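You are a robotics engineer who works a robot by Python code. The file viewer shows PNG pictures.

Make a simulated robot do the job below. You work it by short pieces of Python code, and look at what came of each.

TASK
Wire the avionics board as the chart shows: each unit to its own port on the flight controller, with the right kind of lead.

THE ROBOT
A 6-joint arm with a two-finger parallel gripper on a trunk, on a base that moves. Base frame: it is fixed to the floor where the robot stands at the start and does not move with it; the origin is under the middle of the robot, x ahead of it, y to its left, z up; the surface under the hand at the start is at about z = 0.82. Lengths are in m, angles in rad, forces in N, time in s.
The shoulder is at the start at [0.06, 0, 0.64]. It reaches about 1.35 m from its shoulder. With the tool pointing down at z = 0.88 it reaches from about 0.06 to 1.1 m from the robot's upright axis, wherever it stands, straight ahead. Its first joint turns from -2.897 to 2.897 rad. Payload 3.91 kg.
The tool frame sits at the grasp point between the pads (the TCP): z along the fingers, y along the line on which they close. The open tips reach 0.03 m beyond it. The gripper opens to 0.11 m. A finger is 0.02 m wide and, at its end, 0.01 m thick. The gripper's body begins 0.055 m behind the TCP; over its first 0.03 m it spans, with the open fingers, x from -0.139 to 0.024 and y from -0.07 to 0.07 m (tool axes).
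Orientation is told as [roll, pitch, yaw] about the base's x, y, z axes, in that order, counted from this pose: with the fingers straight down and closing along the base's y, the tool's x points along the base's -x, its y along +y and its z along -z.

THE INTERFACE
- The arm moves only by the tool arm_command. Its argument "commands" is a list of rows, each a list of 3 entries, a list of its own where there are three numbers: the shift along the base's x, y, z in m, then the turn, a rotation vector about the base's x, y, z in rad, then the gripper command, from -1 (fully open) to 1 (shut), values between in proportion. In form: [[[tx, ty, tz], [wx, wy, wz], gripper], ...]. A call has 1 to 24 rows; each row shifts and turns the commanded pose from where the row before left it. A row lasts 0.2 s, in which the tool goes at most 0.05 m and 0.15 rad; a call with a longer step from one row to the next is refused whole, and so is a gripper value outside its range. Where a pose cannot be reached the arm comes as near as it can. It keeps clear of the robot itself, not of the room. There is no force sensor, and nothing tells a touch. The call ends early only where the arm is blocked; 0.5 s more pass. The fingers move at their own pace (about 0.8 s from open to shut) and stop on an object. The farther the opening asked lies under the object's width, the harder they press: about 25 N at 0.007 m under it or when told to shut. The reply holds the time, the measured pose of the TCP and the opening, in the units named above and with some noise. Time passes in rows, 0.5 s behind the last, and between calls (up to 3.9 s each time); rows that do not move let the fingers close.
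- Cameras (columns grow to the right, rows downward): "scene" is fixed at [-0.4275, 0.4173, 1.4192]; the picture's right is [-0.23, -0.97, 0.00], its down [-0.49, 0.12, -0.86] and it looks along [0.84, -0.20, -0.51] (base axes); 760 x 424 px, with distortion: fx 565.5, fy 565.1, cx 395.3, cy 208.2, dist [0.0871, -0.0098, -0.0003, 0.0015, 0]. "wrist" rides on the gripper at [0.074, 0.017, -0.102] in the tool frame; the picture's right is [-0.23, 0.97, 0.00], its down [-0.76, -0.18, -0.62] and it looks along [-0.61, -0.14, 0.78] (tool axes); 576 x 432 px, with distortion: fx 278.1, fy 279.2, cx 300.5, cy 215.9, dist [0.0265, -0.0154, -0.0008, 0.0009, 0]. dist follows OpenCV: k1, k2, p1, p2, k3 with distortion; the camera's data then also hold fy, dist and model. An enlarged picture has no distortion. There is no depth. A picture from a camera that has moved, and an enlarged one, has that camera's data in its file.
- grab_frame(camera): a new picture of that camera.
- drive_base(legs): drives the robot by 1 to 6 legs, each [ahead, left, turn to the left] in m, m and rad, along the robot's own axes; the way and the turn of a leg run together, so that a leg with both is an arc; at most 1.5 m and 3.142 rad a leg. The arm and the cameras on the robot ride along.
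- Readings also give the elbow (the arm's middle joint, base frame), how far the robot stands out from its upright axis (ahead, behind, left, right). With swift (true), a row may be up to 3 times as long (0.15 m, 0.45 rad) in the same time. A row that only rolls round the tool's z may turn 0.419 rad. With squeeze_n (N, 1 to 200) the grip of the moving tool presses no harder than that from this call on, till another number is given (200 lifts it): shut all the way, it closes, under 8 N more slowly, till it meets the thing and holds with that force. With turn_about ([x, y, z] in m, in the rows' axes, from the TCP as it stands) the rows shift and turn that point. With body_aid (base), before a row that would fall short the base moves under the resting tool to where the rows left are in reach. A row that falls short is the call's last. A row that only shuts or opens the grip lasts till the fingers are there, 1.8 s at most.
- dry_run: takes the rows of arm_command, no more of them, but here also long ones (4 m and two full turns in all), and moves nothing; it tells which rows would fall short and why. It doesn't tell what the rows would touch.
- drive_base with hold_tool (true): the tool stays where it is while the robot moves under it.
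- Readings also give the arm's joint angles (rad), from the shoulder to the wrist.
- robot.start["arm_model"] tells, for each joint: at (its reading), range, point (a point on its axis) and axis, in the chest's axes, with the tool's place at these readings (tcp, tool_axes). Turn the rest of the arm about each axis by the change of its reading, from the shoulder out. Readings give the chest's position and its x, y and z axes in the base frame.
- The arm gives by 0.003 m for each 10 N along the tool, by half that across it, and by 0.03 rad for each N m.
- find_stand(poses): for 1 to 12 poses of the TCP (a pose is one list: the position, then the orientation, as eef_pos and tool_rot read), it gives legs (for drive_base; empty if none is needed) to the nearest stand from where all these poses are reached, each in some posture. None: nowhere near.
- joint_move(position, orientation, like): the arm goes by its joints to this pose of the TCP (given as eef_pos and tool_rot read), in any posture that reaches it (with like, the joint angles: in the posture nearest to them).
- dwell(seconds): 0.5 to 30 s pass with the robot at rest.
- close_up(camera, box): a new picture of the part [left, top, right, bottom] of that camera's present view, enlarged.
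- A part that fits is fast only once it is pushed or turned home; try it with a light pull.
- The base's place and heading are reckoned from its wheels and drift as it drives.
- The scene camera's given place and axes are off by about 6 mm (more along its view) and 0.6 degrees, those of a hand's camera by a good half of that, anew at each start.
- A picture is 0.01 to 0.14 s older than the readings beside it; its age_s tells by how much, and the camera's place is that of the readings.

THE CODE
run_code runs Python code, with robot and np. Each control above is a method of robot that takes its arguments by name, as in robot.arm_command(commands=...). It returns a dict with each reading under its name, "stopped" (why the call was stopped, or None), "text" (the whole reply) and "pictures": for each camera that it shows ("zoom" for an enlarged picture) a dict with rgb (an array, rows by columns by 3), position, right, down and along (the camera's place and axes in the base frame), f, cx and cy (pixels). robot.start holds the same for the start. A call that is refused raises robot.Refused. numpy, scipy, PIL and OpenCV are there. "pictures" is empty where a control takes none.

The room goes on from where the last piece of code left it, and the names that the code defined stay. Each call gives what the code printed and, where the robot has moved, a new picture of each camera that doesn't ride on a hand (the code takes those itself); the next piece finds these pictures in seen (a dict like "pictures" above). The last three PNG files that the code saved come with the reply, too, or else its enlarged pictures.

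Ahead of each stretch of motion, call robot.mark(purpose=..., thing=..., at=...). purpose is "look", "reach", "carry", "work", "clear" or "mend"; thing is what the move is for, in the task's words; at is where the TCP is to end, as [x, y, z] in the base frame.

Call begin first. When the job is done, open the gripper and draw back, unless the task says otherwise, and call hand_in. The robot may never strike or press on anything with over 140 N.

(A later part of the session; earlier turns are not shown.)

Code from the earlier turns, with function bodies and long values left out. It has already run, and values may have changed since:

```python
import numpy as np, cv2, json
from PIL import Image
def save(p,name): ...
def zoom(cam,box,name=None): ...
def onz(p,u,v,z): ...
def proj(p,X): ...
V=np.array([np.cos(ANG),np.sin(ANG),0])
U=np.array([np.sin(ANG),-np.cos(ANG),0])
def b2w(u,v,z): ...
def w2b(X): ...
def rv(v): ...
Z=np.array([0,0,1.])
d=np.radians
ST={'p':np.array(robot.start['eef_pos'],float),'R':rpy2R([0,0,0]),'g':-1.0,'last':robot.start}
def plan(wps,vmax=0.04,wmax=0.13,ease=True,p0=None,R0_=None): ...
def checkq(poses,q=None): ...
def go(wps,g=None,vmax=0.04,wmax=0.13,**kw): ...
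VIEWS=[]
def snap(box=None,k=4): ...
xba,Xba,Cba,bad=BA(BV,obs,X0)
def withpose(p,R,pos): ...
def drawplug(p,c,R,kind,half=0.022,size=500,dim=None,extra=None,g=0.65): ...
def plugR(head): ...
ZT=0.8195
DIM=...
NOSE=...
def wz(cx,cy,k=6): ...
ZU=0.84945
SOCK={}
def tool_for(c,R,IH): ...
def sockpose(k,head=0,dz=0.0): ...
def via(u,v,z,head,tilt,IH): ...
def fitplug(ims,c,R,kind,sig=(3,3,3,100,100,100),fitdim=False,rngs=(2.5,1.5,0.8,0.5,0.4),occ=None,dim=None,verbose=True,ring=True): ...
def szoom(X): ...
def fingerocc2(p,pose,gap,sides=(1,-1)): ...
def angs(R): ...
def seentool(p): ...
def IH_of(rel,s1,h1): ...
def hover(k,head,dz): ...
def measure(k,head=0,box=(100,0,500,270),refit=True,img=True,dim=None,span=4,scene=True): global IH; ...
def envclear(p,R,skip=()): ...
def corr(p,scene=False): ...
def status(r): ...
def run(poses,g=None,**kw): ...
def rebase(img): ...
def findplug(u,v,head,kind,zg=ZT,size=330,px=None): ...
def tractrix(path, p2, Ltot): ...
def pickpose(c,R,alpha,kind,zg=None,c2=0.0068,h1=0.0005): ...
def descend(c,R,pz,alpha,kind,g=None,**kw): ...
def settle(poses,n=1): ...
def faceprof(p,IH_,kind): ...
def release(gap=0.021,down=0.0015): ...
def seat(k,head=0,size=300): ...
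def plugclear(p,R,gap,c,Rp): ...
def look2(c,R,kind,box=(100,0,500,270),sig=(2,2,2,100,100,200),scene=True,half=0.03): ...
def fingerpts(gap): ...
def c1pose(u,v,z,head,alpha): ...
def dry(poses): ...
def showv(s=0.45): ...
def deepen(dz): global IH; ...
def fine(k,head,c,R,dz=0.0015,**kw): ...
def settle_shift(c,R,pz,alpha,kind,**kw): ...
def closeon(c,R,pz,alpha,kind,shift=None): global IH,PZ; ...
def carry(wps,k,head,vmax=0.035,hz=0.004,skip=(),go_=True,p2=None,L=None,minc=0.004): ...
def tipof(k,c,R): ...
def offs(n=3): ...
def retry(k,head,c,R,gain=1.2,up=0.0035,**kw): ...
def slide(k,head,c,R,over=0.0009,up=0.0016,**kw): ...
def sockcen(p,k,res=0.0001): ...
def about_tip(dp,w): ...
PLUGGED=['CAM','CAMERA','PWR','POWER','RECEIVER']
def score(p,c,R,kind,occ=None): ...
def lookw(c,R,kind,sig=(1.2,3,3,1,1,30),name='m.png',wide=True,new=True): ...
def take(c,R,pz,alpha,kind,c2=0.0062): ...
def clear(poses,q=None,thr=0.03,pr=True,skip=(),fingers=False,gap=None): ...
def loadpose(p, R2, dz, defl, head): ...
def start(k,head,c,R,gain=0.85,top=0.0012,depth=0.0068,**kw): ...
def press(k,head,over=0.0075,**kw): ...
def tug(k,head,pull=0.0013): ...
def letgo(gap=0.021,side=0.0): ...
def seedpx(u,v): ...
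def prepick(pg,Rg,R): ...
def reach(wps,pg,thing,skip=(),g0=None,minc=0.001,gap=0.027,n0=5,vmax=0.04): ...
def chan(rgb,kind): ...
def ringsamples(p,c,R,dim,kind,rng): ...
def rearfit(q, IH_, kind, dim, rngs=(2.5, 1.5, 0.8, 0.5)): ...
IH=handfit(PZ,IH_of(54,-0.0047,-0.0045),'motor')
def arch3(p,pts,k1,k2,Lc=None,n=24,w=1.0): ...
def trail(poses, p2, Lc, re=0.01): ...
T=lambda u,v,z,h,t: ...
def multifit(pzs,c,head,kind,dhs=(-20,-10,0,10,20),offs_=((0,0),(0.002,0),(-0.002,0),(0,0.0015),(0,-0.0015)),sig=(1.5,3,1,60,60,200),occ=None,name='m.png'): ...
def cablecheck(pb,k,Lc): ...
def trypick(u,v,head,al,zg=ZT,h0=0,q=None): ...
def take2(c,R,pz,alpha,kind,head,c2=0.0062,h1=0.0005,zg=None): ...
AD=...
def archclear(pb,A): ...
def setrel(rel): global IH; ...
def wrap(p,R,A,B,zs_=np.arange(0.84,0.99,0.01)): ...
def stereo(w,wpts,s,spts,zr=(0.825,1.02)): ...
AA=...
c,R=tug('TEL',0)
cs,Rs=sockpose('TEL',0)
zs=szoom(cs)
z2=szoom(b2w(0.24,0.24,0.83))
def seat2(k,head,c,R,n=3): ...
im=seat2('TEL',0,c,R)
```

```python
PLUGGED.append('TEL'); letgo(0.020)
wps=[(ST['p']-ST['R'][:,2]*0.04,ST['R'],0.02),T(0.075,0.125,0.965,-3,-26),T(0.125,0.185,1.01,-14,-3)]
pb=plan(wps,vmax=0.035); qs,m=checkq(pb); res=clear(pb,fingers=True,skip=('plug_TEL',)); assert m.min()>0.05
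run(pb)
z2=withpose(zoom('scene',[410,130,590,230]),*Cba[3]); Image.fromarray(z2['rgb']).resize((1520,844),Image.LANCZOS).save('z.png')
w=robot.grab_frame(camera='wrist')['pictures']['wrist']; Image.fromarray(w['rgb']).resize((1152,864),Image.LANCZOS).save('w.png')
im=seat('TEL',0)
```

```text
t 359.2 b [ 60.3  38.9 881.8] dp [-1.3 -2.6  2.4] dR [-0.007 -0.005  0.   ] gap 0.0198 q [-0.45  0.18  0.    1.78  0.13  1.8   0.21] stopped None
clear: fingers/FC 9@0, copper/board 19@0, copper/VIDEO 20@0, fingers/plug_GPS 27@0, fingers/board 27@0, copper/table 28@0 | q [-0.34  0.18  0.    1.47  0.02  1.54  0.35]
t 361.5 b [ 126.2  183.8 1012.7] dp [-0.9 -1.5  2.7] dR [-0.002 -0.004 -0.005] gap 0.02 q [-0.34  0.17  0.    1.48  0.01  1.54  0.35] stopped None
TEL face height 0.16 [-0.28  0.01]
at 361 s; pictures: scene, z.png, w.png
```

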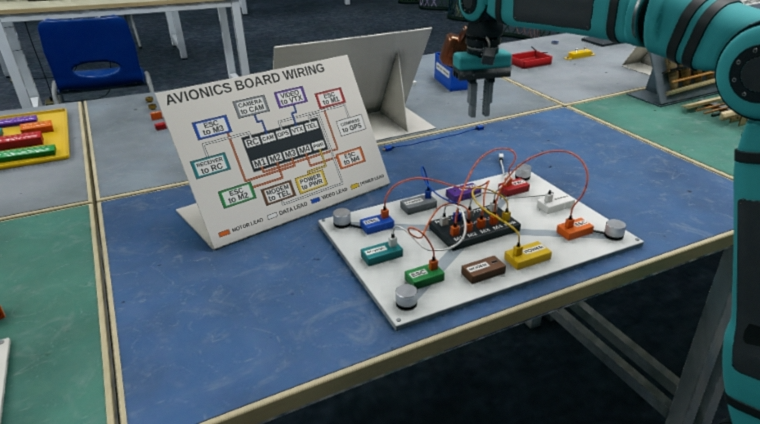

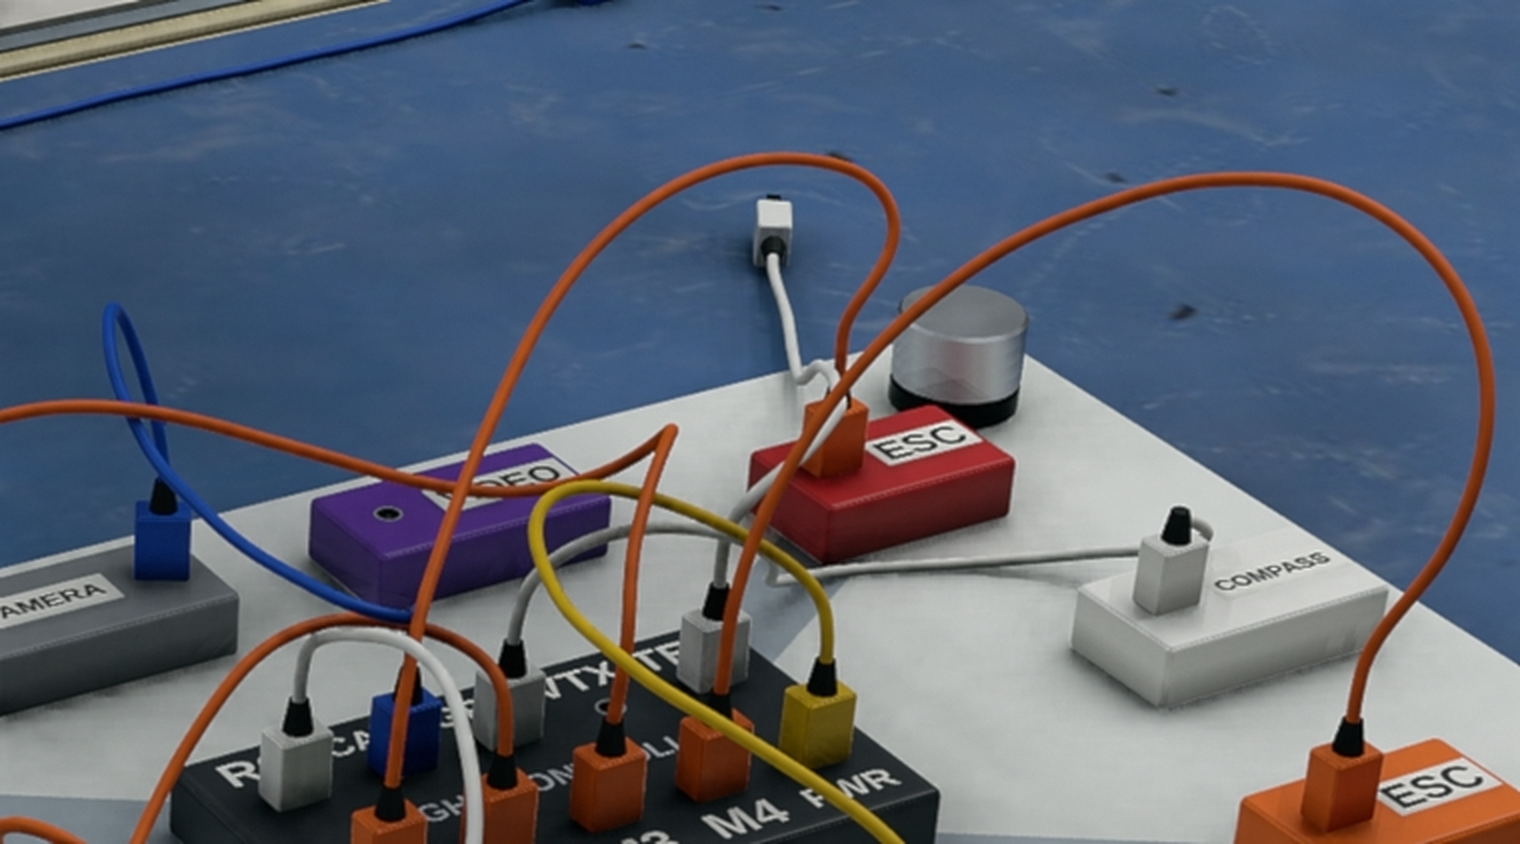

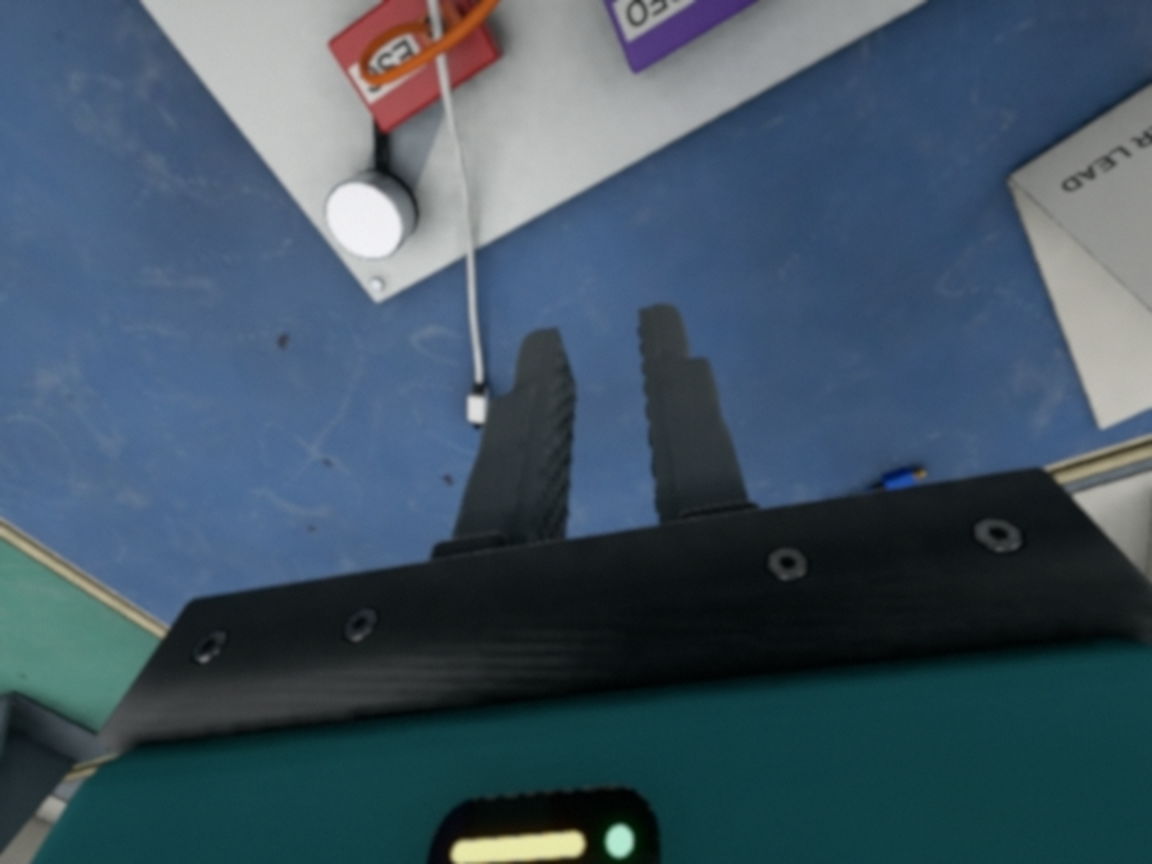

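```python
c0=onz(z2,773/2,232/2,ZT+0.007); zs=szoom(c0); Rroll=plugR(-37)@rv([np.pi/2,0,0])
cP,RPr,_=fitplug([zs],c0,Rroll,'data',sig=(8,0.01,8,1,300,1),rngs=(4,3,2,1,0.6,0.4)); RP=RPr@rv([-np.pi/2,0,0]); print(np.round(w2b(cP)*1e3,1),angs(RP)); Image.fromarray(drawplug(zs,cP,RPr,'data',size=400)).save('m.png')
for hh in (-37,-45,-52):
    for al in (54,52.5):
        pg,Rg=pickpose(cP,plugR(hh),al,'data',zg=ZT,c2=0.0063,h1=0.003); print(hh,al,envclear(pg,Rg))
for rel in (50,52,54):
    IHt=IH_of(rel,0.0063-0.02*np.cos(d(rel)),-0.004)
    print(rel,'-90:',envclear(*tool_for(*sockpose('MODEM',-90),IHt)),'| +90:',envclear(*tool_for(*sockpose('MODEM',90),IHt)))
```

```text
fit n [76] [24] med 0.078 inl 0.84 dx [-0.77  0.   -0.26  0.12 30.62  0.06] sd [0.15 0.01 0.04 1.   5.92 0.99] dr -0.05 
[251.7 253.6 826.5] [-35.2  -0.    0. ]
-37 54 cam/board 1, body/motor3 7
-37 52.5 cam/board 6, body/motor3 9
-45 54 cam/board 1, body/motor3 3
-45 52.5 body/motor3 5, cam/board 6
-52 54 cam/board 1, body/motor3 6
-52 52.5 cam/board 6, body/motor3 7
50 -90: copper/board 1, copper/plug_orange 2 | +90: copper/motor0 -8, copper/board 1
52 -90: copper/plug_orange 5, copper/board 6 | +90: copper/motor0 -6, copper/green 4
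54 -90: copper/plug_orange 8, copper/orange 9 | +90: copper/motor0 -4, copper/green 6
at 361 s; pictures: m.png
```

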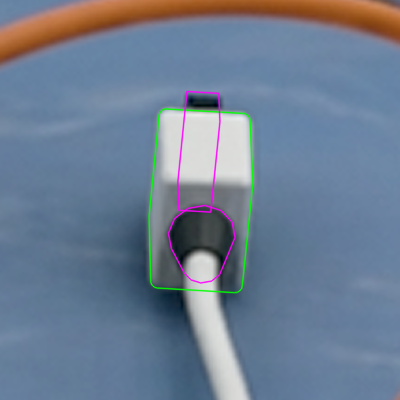

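```python
EOFF=U*0.0015+V*0.0003+Z*0.0016; Rh=plugR(-35); al=47
pg,Rg=pickpose(cP+Rh[:,1]*0.012,Rh,al,'data',zg=ZT,c2=0.0063); print(envclear(pg,Rg))
pT=pg+Rh@[0.007,-0.0055,0.011]; print(envclear(pT,Rg))
wps=[T(0.2,0.218,0.945,-28,30),(pT+Z*0.028-0.006*Rh[:,0]-EOFF,Rg,0.025),(pT+Z*0.012-EOFF,Rg,0.01)]
r=reach(wps,pg,'other plug of the TEL lead',n0=1)
c,Rr,pz=lookw(cP,RPr,'data',sig=(1.2,3,3,1,60,1))
```

```text
cam/red 15, body/motor3 16
cam/red 21, cam/plug_red 27
11 [2.52 1.54 0.64 1.92 0.54 1.65]
clear: fingers/table 22@10, cam/plug_red 28@9, cam/red 28@10 | q [-0.32  0.12  0.    1.93 -0.94  0.62  1.36]
t 364.0 b [235.3 240.4 870.5] dp [-4.  -0.3  1.3] dR [ 0.002 -0.007 -0.001] gap 0.027 q [-0.32  0.11  0.    1.94 -0.95  0.62  1.37] stopped None
scores [np.int64(113), np.int64(31), np.int64(113), np.int64(113), np.int64(8), np.int64(113), np.int64(113), np.int64(113), np.int64(20)] plug [252.6 254.  826.6] [-35.6  -0.   90. ]
C1 in plug axes (mm) [-4.09 16.55 -7.25] tilt 89.1 y-axis [-0.014  0.002 -1.   ]
at 364 s; pictures: scene, m.png
```

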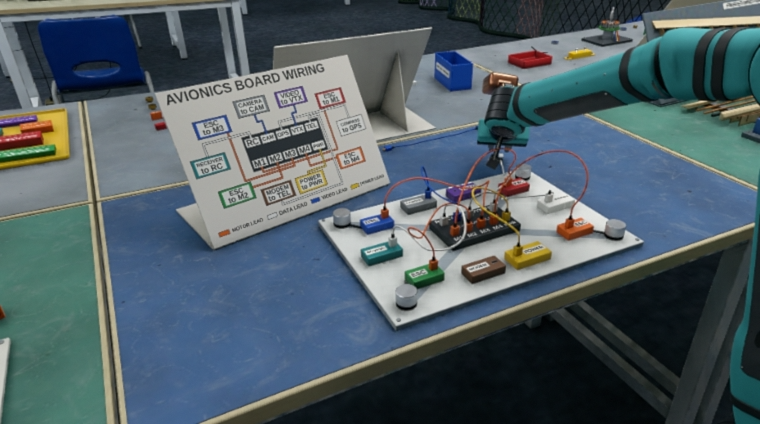

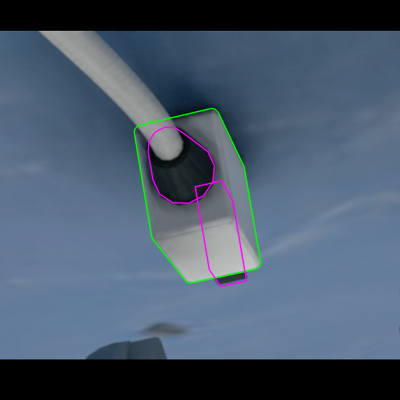

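```python
pt,Rt_=seentool(pz); C1=pt+Rt_@[0.01,0,0.03]; tgt=c+Rh@[-0.0005,0.0058,0.004]; dp=tgt-C1; print(np.round(Rh.T@dp*1e3,1))
robot.mark(purpose='mend',thing='tip the white plug flat before gripping it',at=[float(x) for x in ST['p']+dp+Rh[:,1]*0.0105])
p1=ST['p']+dp
run([(ST['p']+dp*0.6,ST['R']),(p1,ST['R']),(p1+Rh[:,1]*0.0035,ST['R']),(p1+Rh[:,1]*0.0075,ST['R']),(p1+Rh[:,1]*0.0105,ST['R'])])
c,R,pz=lookw(c+Rh@[0,0.012,-0.002],Rh,'data',sig=(1.2,3,3,100,30,200))
```

```text
[  3.5  -1.5 -12.5]
t 365.4 b [231.4 248.6 858.9] dp [-3.6 -1.7  2.3] dR [ 0.002 -0.007  0.001] gap 0.027 q [-0.33  0.13  0.    1.94 -0.97  0.61  1.4 ] stopped None
scores [np.int64(9), np.int64(8), np.int64(11), np.int64(17), np.int64(16), np.int64(24), np.int64(9), np.int64(6), np.int64(6)] plug [245.1 259.3 827.6] [-34.2   0.5  -1.9]
C1 in plug axes (mm) [0.45 6.29 3.23] tilt 47.8 y-axis [0.012 0.999 0.036]
at 366 s; pictures: scene, m.png
```

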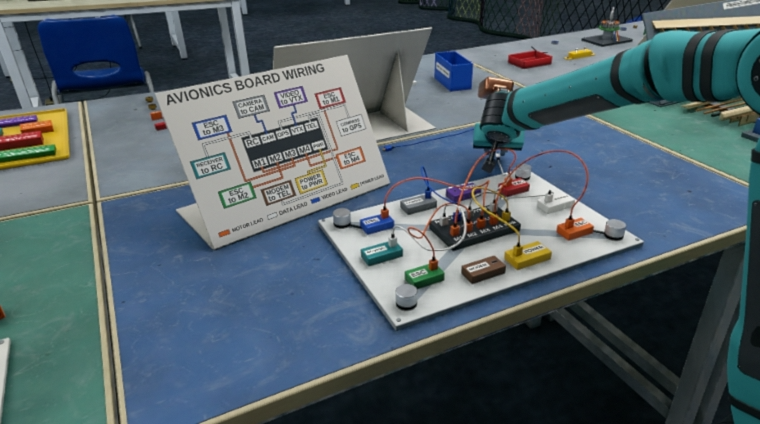

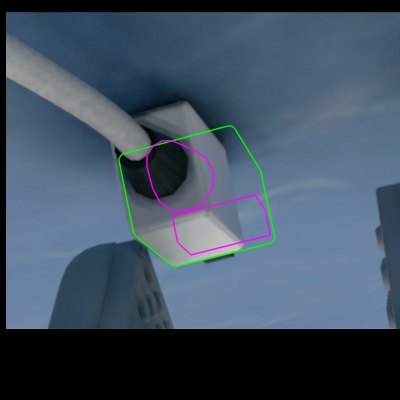

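```python
def multifit3(pz,c,R0s,kind,sig=(1.5,3,3,150,150,150),offs_=((0,0),(0.002,0),(-0.002,0),(0,0.002),(0,-0.002))):
    occ=fingerocc2(pz,seentool(pz),ST['last']['finger_gap'],(1,)); out=[]
    for R0_ in R0s:
        for a,b in offs_:
            c2,R2,_=fitplug([pz],c+R0_@[0,a,b],R0_,kind,sig=sig,rngs=(1.5,1,0.6,0.4),occ=[occ],verbose=False); out.append((score(pz,c2,R2,kind,occ),c2,R2))
    s,c2,R2=max(out,key=lambda a:a[0]); print('best scores',sorted([int(a[0]) for a in out])[-4:],'plug',np.round(w2b(c2)*1000,1),angs(R2))
    pt,Rt_=seentool(pz); print('C1 - plug (hand heading axes)',np.round(Rh.T@(pt+Rt_@[0.01,0,0.03]-c2)*1e3,1))
    Image.fromarray(drawplug(pz,c2,R2,kind,half=0.024,size=600)).save('m.png'); return c2,R2
c0=b2w(0.2526,0.254,ZT+0.007)+Rh[:,1]*0.009
c,Rr=multifit3(pz,c0,[plugR(h_)@rv([d(r_),0,0]) for h_ in (-35,-27) for r_ in (90,80)],'data')
```

```text
best scores [94, 94, 94, 94] plug [247.2 258.2 825.5] [-31.9  -0.2  88.3]
C1 - plug (hand heading axes) [0.1 8.7 5.1]
at 366 s; pictures: m.png
```

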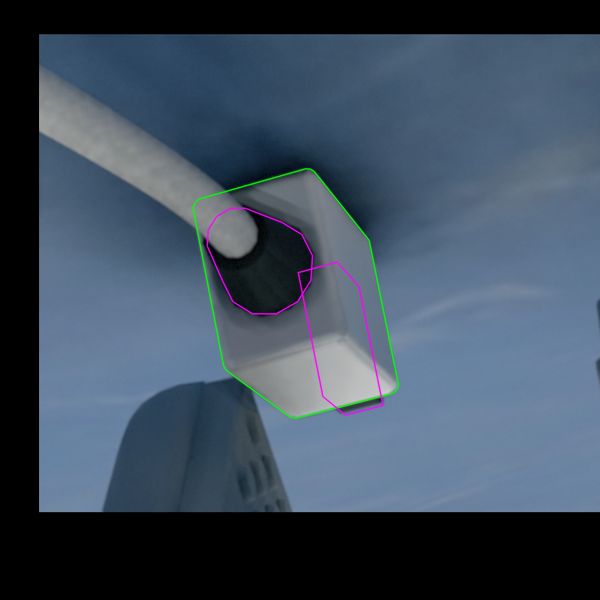

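```python
p1=ST['p'].copy(); y=Rh[:,1]
run([(p1+y*a*1e-3+Z*b*1e-3,ST['R']) for a,b in ((1.8,1.5),(4.0,2.8),(6.8,3.6),(10.0,3.7),(12.5,3.2))])
v=snap(); u_,v_=proj(corr(v['base']),c+y*0.012)[0]; pz=corr(wz(u_,v_,6)); v['pz']=pz
c1,R1=multifit3(pz,c+y*0.012-Z*0.0015,[plugR(h_)@rv([d(r_),0,0]) for h_ in (-32,-22) for r_ in (90,0)],'data')
```

```text
t 367.0 b [220.5 257.5 863. ] dp [-2.  -0.7  3.2] dR [ 0.002 -0.005 -0.   ] gap 0.027 q [-0.34  0.14  0.    1.92 -0.96  0.62  1.4 ] stopped None
best scores [19, 20, 20, 49] plug [238.6 264.3 826.6] [-22.1   6.5  84.5]
C1 - plug (hand heading axes) [ 1.8 11.5  7.8]
at 367 s; pictures: scene, m.png
```

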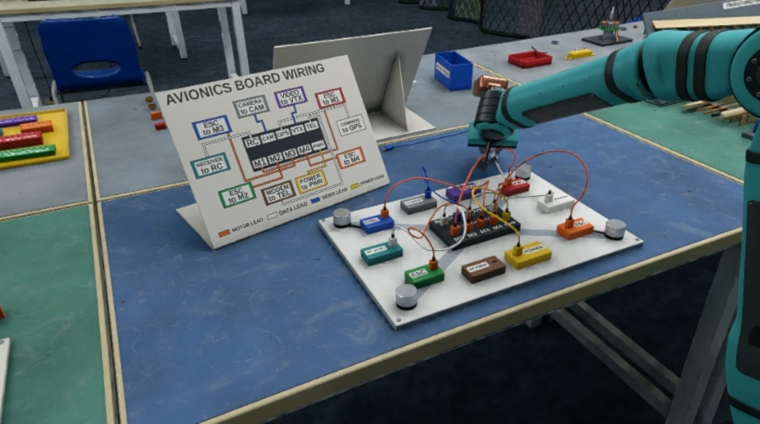

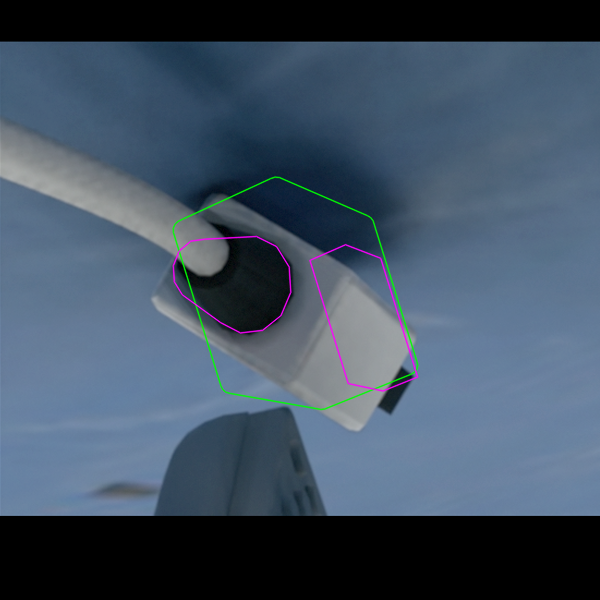

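```python
v=snap(); u_,v_=proj(corr(v['base']),c1)[0]; pz=corr(wz(u_,v_,6)); v['pz']=pz
c1,R1=multifit3(pz,c1+Z*0.001,[plugR(h_)@rv([d(r_),0,0]) for h_ in (-28,-20) for r_ in (45,35,-45)],'data')
zs=szoom(c1); Image.fromarray(drawplug(zs,c1,R1,'data',half=0.03,size=500)).save('z.png')
```

```text
best scores [118, 118, 118, 118] plug [239.2 263.2 828. ] [-29.5  -0.2  42.5]
C1 - plug (hand heading axes) [ 2.4 12.5  6.4]
at 367 s; pictures: m.png, z.png
```

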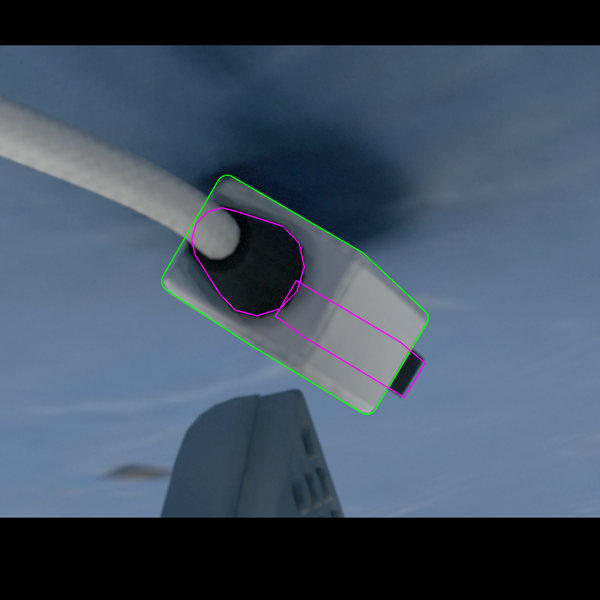

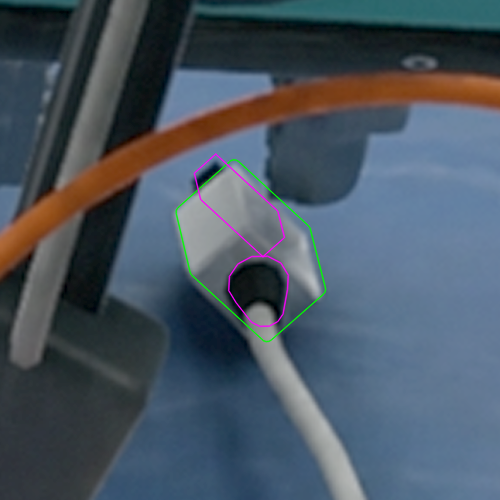

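```python
p1=ST['p'].copy()
run([(p1+y*a*1e-3+Z*b*1e-3,ST['R']) for a,b in ((3.5,-0.6),(7.0,-2.2),(9.5,-3.9),(9.5,-3.9),(4.0,-0.5),(-3.0,-0.5),(-7.0,-1.0))])
c0=c1+y*0.005-Z*0.003; v=snap(); u_,v_=proj(corr(v['base']),c0)[0]; pz=corr(wz(u_,v_,6)); v['pz']=pz
c1,R1=multifit3(pz,c0,[plugR(h_)@rv([d(r_),0,0]) for h_ in (-26,) for r_ in (0,15,30,45)],'data')
```

```text
t 368.7 b [227.3 253.1 861.7] dp [-2.1 -1.7  2.9] dR [ 0.001 -0.009 -0.002] gap 0.027 q [-0.33  0.14  0.    1.92 -0.97  0.62  1.4 ] stopped None
best scores [17, 18, 19, 23] plug [235.9 265.4 824.5] [-36.  -11.3  53.4]
C1 - plug (hand heading axes) [3.1 1.3 8.3]
at 369 s; pictures: scene, m.png
```

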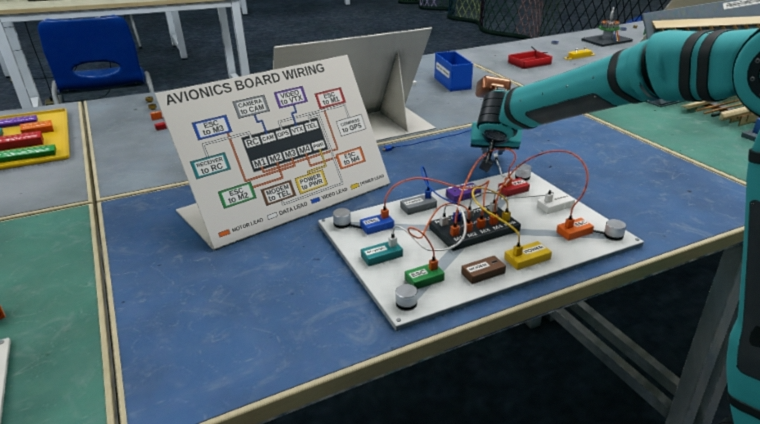

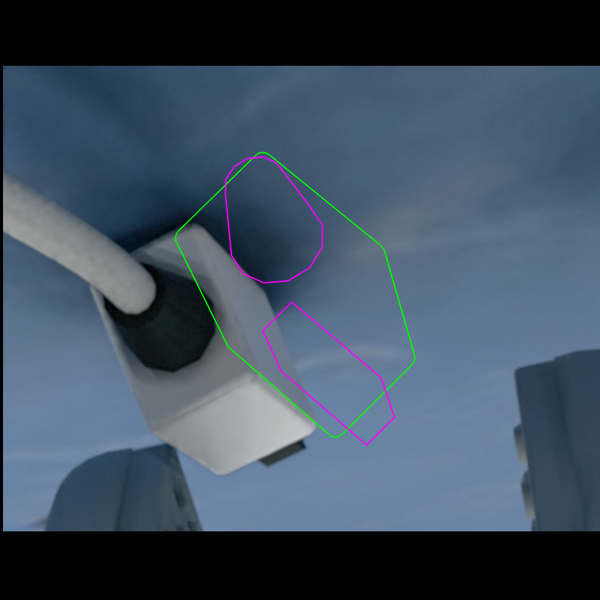

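```python
c1,R1=multifit3(pz,c1-y*0.008+Z*0.002,[plugR(h_)@rv([d(r_),0,0]) for h_ in (-30,) for r_ in (80,70,90)],'data')
for hh in (-24,-30,-38,-46):
    for al in (54,53):
        pg,Rg=pickpose(c1,plugR(hh),al,'data',zg=ZT,c2=0.0058,h1=0.0045); print(hh,al,envclear(pg,Rg))
IHt=IH_of(52.5,0.0058-0.02*np.cos(d(52.5)),-0.0025)
pg,Rg=pickpose(c1,plugR(-30),53.5,'data',zg=ZT,c2=0.0058,h1=0.0045)
wps=[(pg,Rg),(pg+Z*0.022,Rg),via(0.215,0.22,0.95,-33,46,IHt),via(0.14,0.14,1.08,-42,38,IHt),via(0.065,0.05,1.125,-55,25,IHt),via(0.005,-0.055,1.09,-75,-5,IHt),via(-0.04,-0.135,1.0,-90,-30,IHt),via(-0.043,-0.15,0.925,-90,-37.5,IHt),via(-0.041,-0.135,0.89,-90,-37.5,IHt),tool_for(*sockpose('MODEM',-90,0.012),IHt),tool_for(*sockpose('MODEM',-90),IHt)]
pb=plan(wps,vmax=0.035); qs,m=checkq(pb); print(len(pb),np.round(m,2)); res=clear(pb,fingers=True,gap=0.01); print(archclear(pb,AD)); print(np.round(qs[::4],2))
```

```text
best scores [111, 111, 112, 112] plug [243.3 261.4 827. ] [-29.9  -0.   77.7]
C1 - plug (hand heading axes) [2.1 9.6 5.9]
-24 54 cam/red -5, cam/board 3
-24 53 cam/red -4, cam/board 6
-30 54 cam/board 3, cam/red 4
-30 53 cam/red 4, cam/board 6
-38 54 cam/board 3, body/motor3 8
-38 53 cam/board 6, body/motor3 10
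-46 54 cam/board 3, body/motor3 10
-46 53 cam/board 6, body/motor3 11
28 [2.21 1.08 0.28 1.66 0.34 1.2 ]
clear: fingers/MODEM 4@27, fingers/table 5@0, copper/plug_orange 5@27, cam/red 6@1, copper/orange 6@27, copper/board 8@27 | q [-0.48 -0.31  0.    2.28  0.72  1.1   1.5 ]
{'copper': (np.float64(0.0018), 27)}
[[-0.33  0.13  0.    1.98 -1.1   0.56  1.49]
 [-0.36  0.02  0.    1.88 -0.8   0.71  1.17]
 [-0.47 -0.05  0.    1.71 -0.62  1.08  1.1 ]
 [-0.61 -0.07  0.    1.55 -0.49  1.49  1.26]
 [-0.63 -0.12  0.    1.57 -0.12  1.67  1.55]
 [-0.58 -0.27  0.    1.82  0.3   1.51  1.78]
 [-0.51 -0.38  0.    2.18  0.65  1.22  1.65]]
at 369 s; pictures: m.png
```

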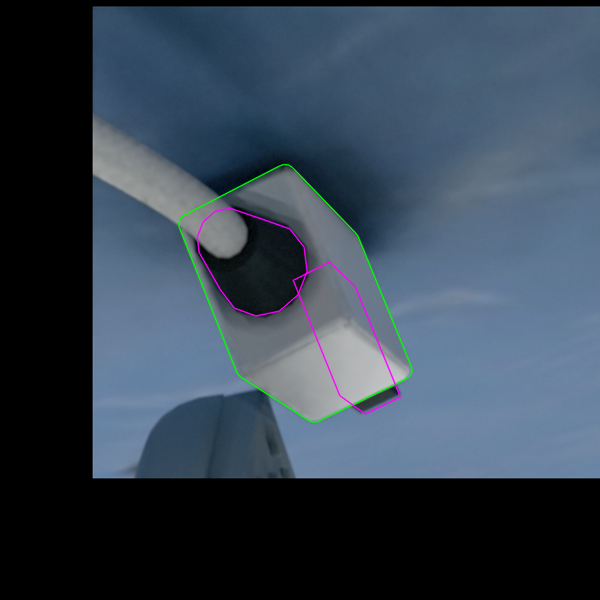

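```python
DIM0=list(DIM['data']); NOSE0=list(NOSE['data'])
DIM['data']=[0.018,0.00995,0.0139]; NOSE['data']=[NOSE0[0],NOSE0[2],NOSE0[1]]
c=c1-y*0.0016; c[2]=ZT+0.007; Rh=plugR(-38); al=53.3
pt,Rt_=seentool(pz); pg,Rg=pickpose(c,Rh,al,'data',zg=ZT,c2=0.0058,h1=0.0052); dR=Rg@Rt_.T
robot.mark(purpose='reach',thing='other plug of the TEL lead',at=[float(x) for x in pg])
go([(ST['p']+pg-pt,dR@ST['R'])],vmax=0.006,wmax=0.05)
v=snap(); u_,v_=proj(corr(v['base']),c)[0]; pz=corr(wz(u_,v_,6)); v['pz']=pz
c,R=multifit3(pz,c,[plugR(-30)@rv([d(r_),0,0]) for r_ in (0,15,-10)],'data')
print(envclear(*seentool(pz)))
```

```text
t 370.0 b [229.8 238.2 851. ] dp [-2.2 -2.6  2. ] dR [ 0.004 -0.007  0.001] gap 0.027 q [-0.36  0.13  0.    1.99 -1.21  0.65  1.67] stopped None
best scores [90, 90, 90, 91] plug [243.  261.  825.8] [-31.3  -0.1  -0.6]
C1 - plug (hand heading axes) [-5.5 -1.5 -1.3]
cam/board 6, body/motor3 10
at 370 s; pictures: scene, m.png
```

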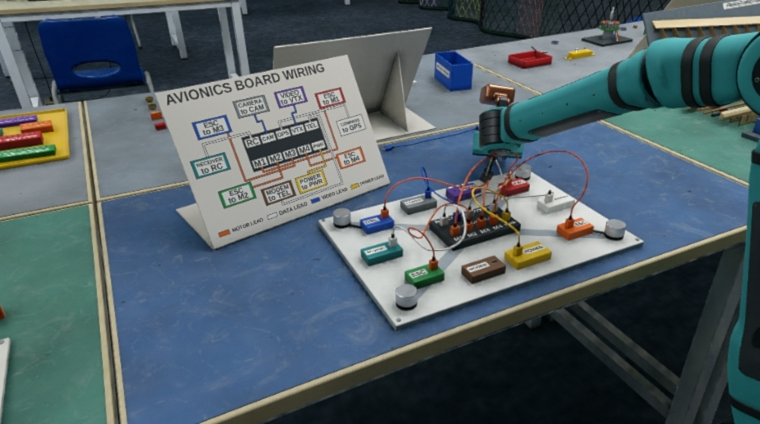

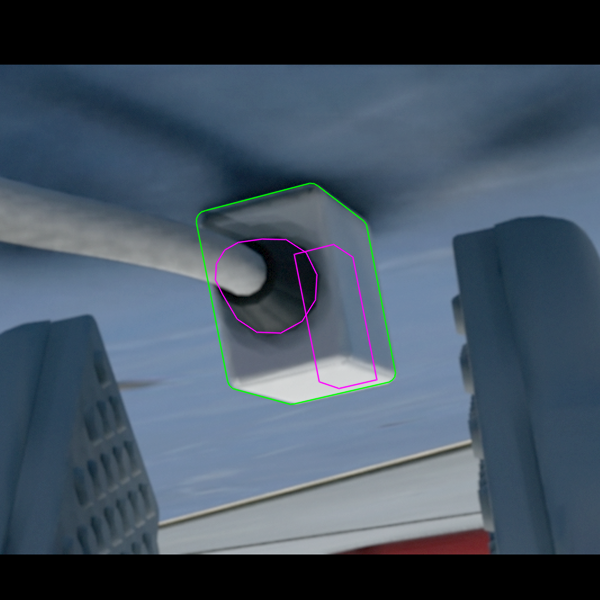

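```python
closeon(c,Rh,pz,al,'data',Rh@np.array([-0.0005,0.0010,-0.0013])); print(IH[0]*1e3)
```

```text
t 371.1 b [228.3 240.4 849.6] dp [-0.3 -1.7  1.9] dR [ 0.002 -0.006  0.   ] gap 0.009 q [-0.36  0.13  0.    1.99 -1.21  0.65  1.67] stopped None
ring n 30 med 0.06 dr 0.04 rel cands [(np.float64(53.0), 2.03), (np.float64(50.7), 0.12), (np.float64(54.9), 0.11), (np.float64(49.0), 0.11)]
C1 in plug axes (mm) [-6.11 -0.17 -3.07] tilt 53.0 y-axis [-0.  1. -0.]
[ 3.87040621  0.17449885 33.02773089]
at 371 s; pictures: scene, m.png
```

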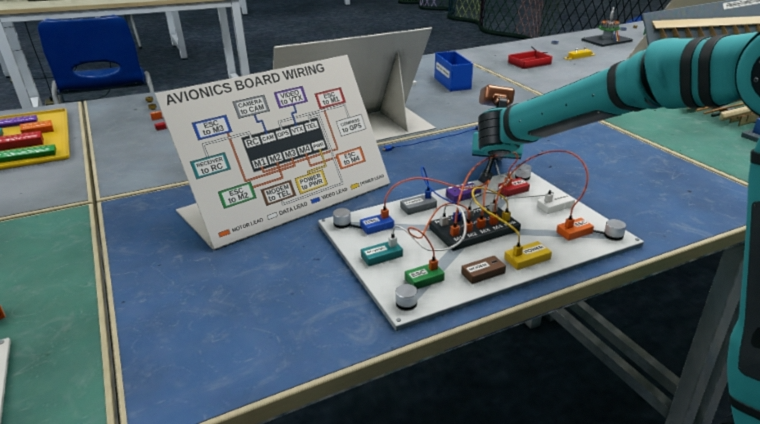

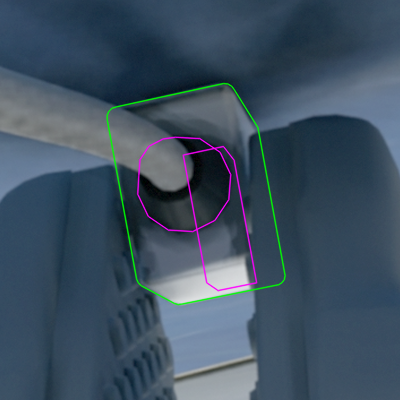

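```python
EOFF=U*0.0018-V*0.0005+Z*0.002
wps=[(ST['p']+Z*0.025,ST['R'],0.02),via(0.225,0.24,0.945,-38,47,IH),via(0.145,0.16,1.075,-44,38,IH),via(0.06,0.06,1.12,-55,25,IH),via(0.005,-0.045,1.075,-75,-3,IH)]
pb=plan(wps,vmax=0.035); qs,m=checkq(pb); print(len(pb),np.round(m,2)); res=clear(pb,fingers=True); mx=cablecheck(pb,'TEL',0.319); print(archclear(pb,AD),archclear(pb,AA))
assert m.min()>0.05
robot.mark(purpose='carry',thing='white data lead plug to the MODEM',at=[float(x) for x in hover('MODEM',-90,-0.0075)[0]])
run(pb)
z2=withpose(zoom('scene',[380,70,640,260]),*Cba[3]); Image.fromarray(z2['rgb']).resize((1520,844),Image.LANCZOS).save('z.png')
w=robot.grab_frame(camera='wrist')['pictures']['wrist']; Image.fromarray(w['rgb']).resize((1152,864),Image.LANCZOS).save('w.png')
```

```text
19 [2.21 1.31 0.59 1.68 0.35 1.31]
clear: fingers/table 13@0, cam/board 14@0, body/motor3 15@0, cam/VIDEO 19@0, cam/red 22@0, cam/table 26@0 | q [-0.61 -0.16  0.    1.67  0.05  1.63  1.69]
cable use max 299 of 319 [299, 275, 262, 268, 264]
{} {}
t 375.4 b [  11.7  -47.  1110. ] dp [-2.9 -2.   2.2] dR [-0.003 -0.002 -0.004] gap 0.009 q [-0.62 -0.17  0.    1.67  0.04  1.63  1.7 ] stopped None
at 375 s; pictures: scene, z.png, w.png
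```

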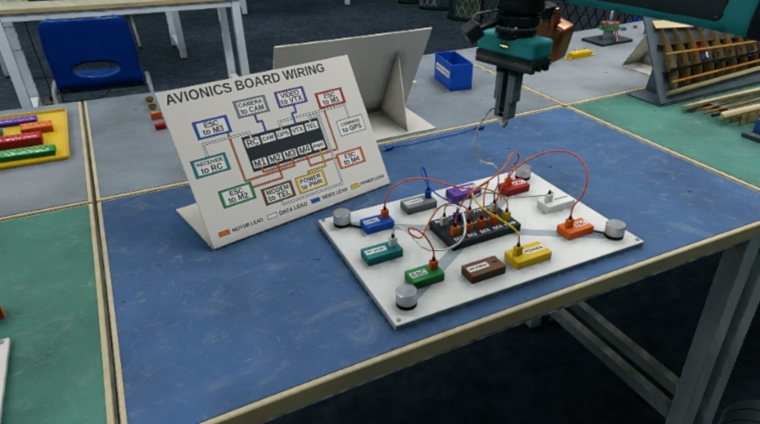

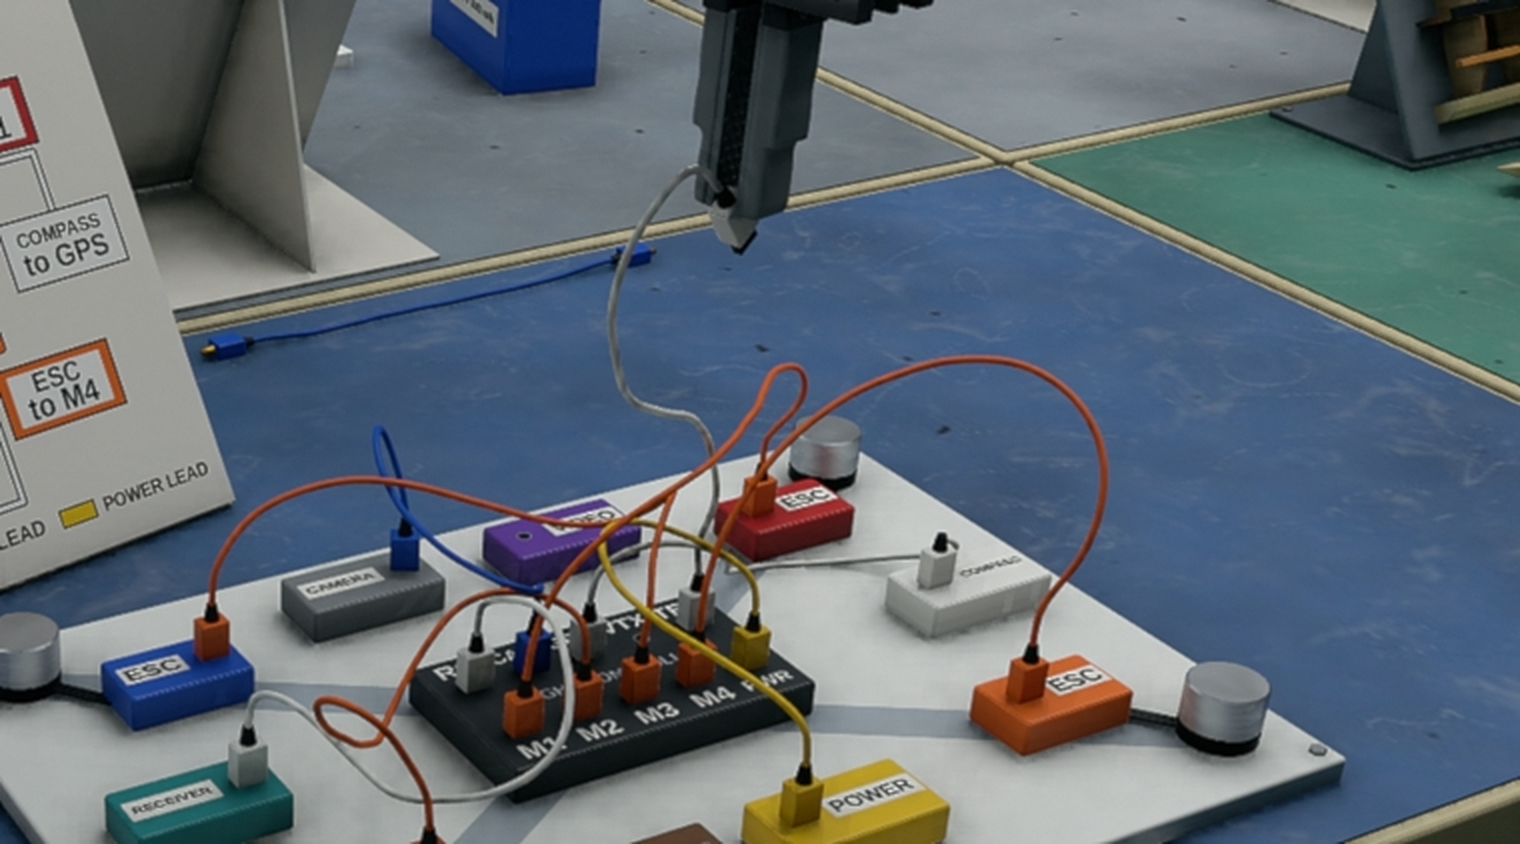

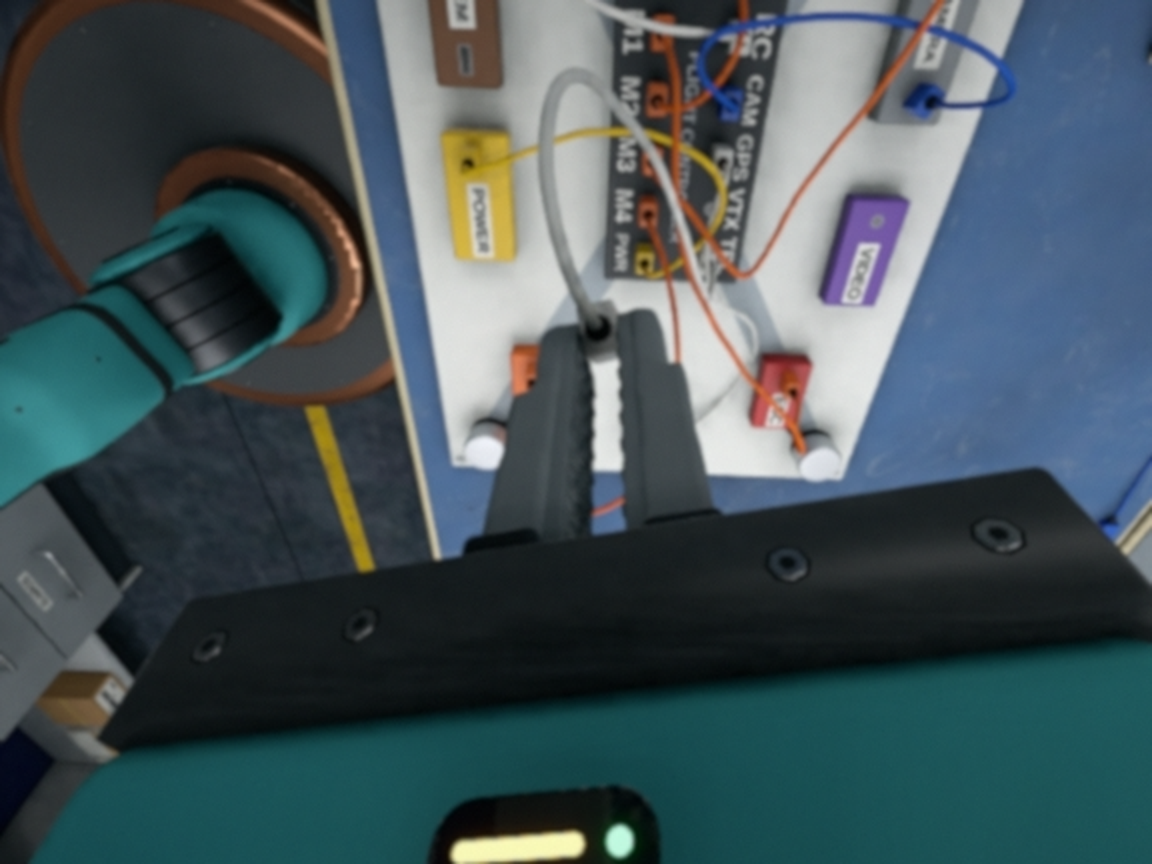

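```python
wps=[via(-0.035,-0.125,1.005,-88,-28,IH),via(-0.046,-0.152,0.93,-90,-37,IH),via(-0.043,-0.140,0.895,-90,-37,IH)]
pb=carry(wps,'MODEM',-90,minc=0.002,vmax=0.03)
c,R=measure('MODEM',-90); offs(1)
z2=withpose(zoom('scene',[420,170,620,300]),*Cba[3]); Image.fromarray(z2['rgb']).resize((1520,844),Image.LANCZOS).save('z.png')
w=robot.grab_frame(camera='wrist')['pictures']['wrist']; save(w,'w.png')
```

```text
12 [2.25 1.08 0.3  2.15 0.41 1.22]
clear: copper/plug_orange 12@11, fingers/MODEM 13@11, copper/orange 14@11, copper/board 18@11, fingers/plug_POWER 19@11, copper/POWER 25@11 | q [-0.49 -0.31  0.    2.26  0.71  1.11  1.53]
seated: copper/plug_orange 6, copper/orange 7
t 378.2 b [ -16.8 -126.7  894.3] dp [-1.2 -2.9  2.3] dR [-0.009 -0.    -0.007] gap 0.009 q [-0.49 -0.31  0.    2.26  0.69  1.12  1.54] stopped None
loc n 51 med 0.072 inl 1.00 dx [-0.96 -1.76 -1.49  0.68 -2.75  5.1 ] sd [0.17 0.13 0.18 2.41 2.53 0.81]
ring n 31 med 0.05 dr -0.03 rel cands [(np.float64(52.2), 2.51), (np.float64(55.6), 0.12), (np.float64(56.9), 0.09), (np.float64(53.9), 0.07)]
C1 in plug axes (mm) [-6.12 -0.17 -2.97] tilt 52.2 y-axis [-0.  1.  0.]
tip-socket (u,v,z) mm [3.39 0.58 2.9 ] rot err mrad (u,v,z) [  1. -22.   1.]
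 off [4.95 0.08 0.84] [ 0.8 -8.   0.9]
at 378 s; pictures: scene, m.png, z.png, w.png
```

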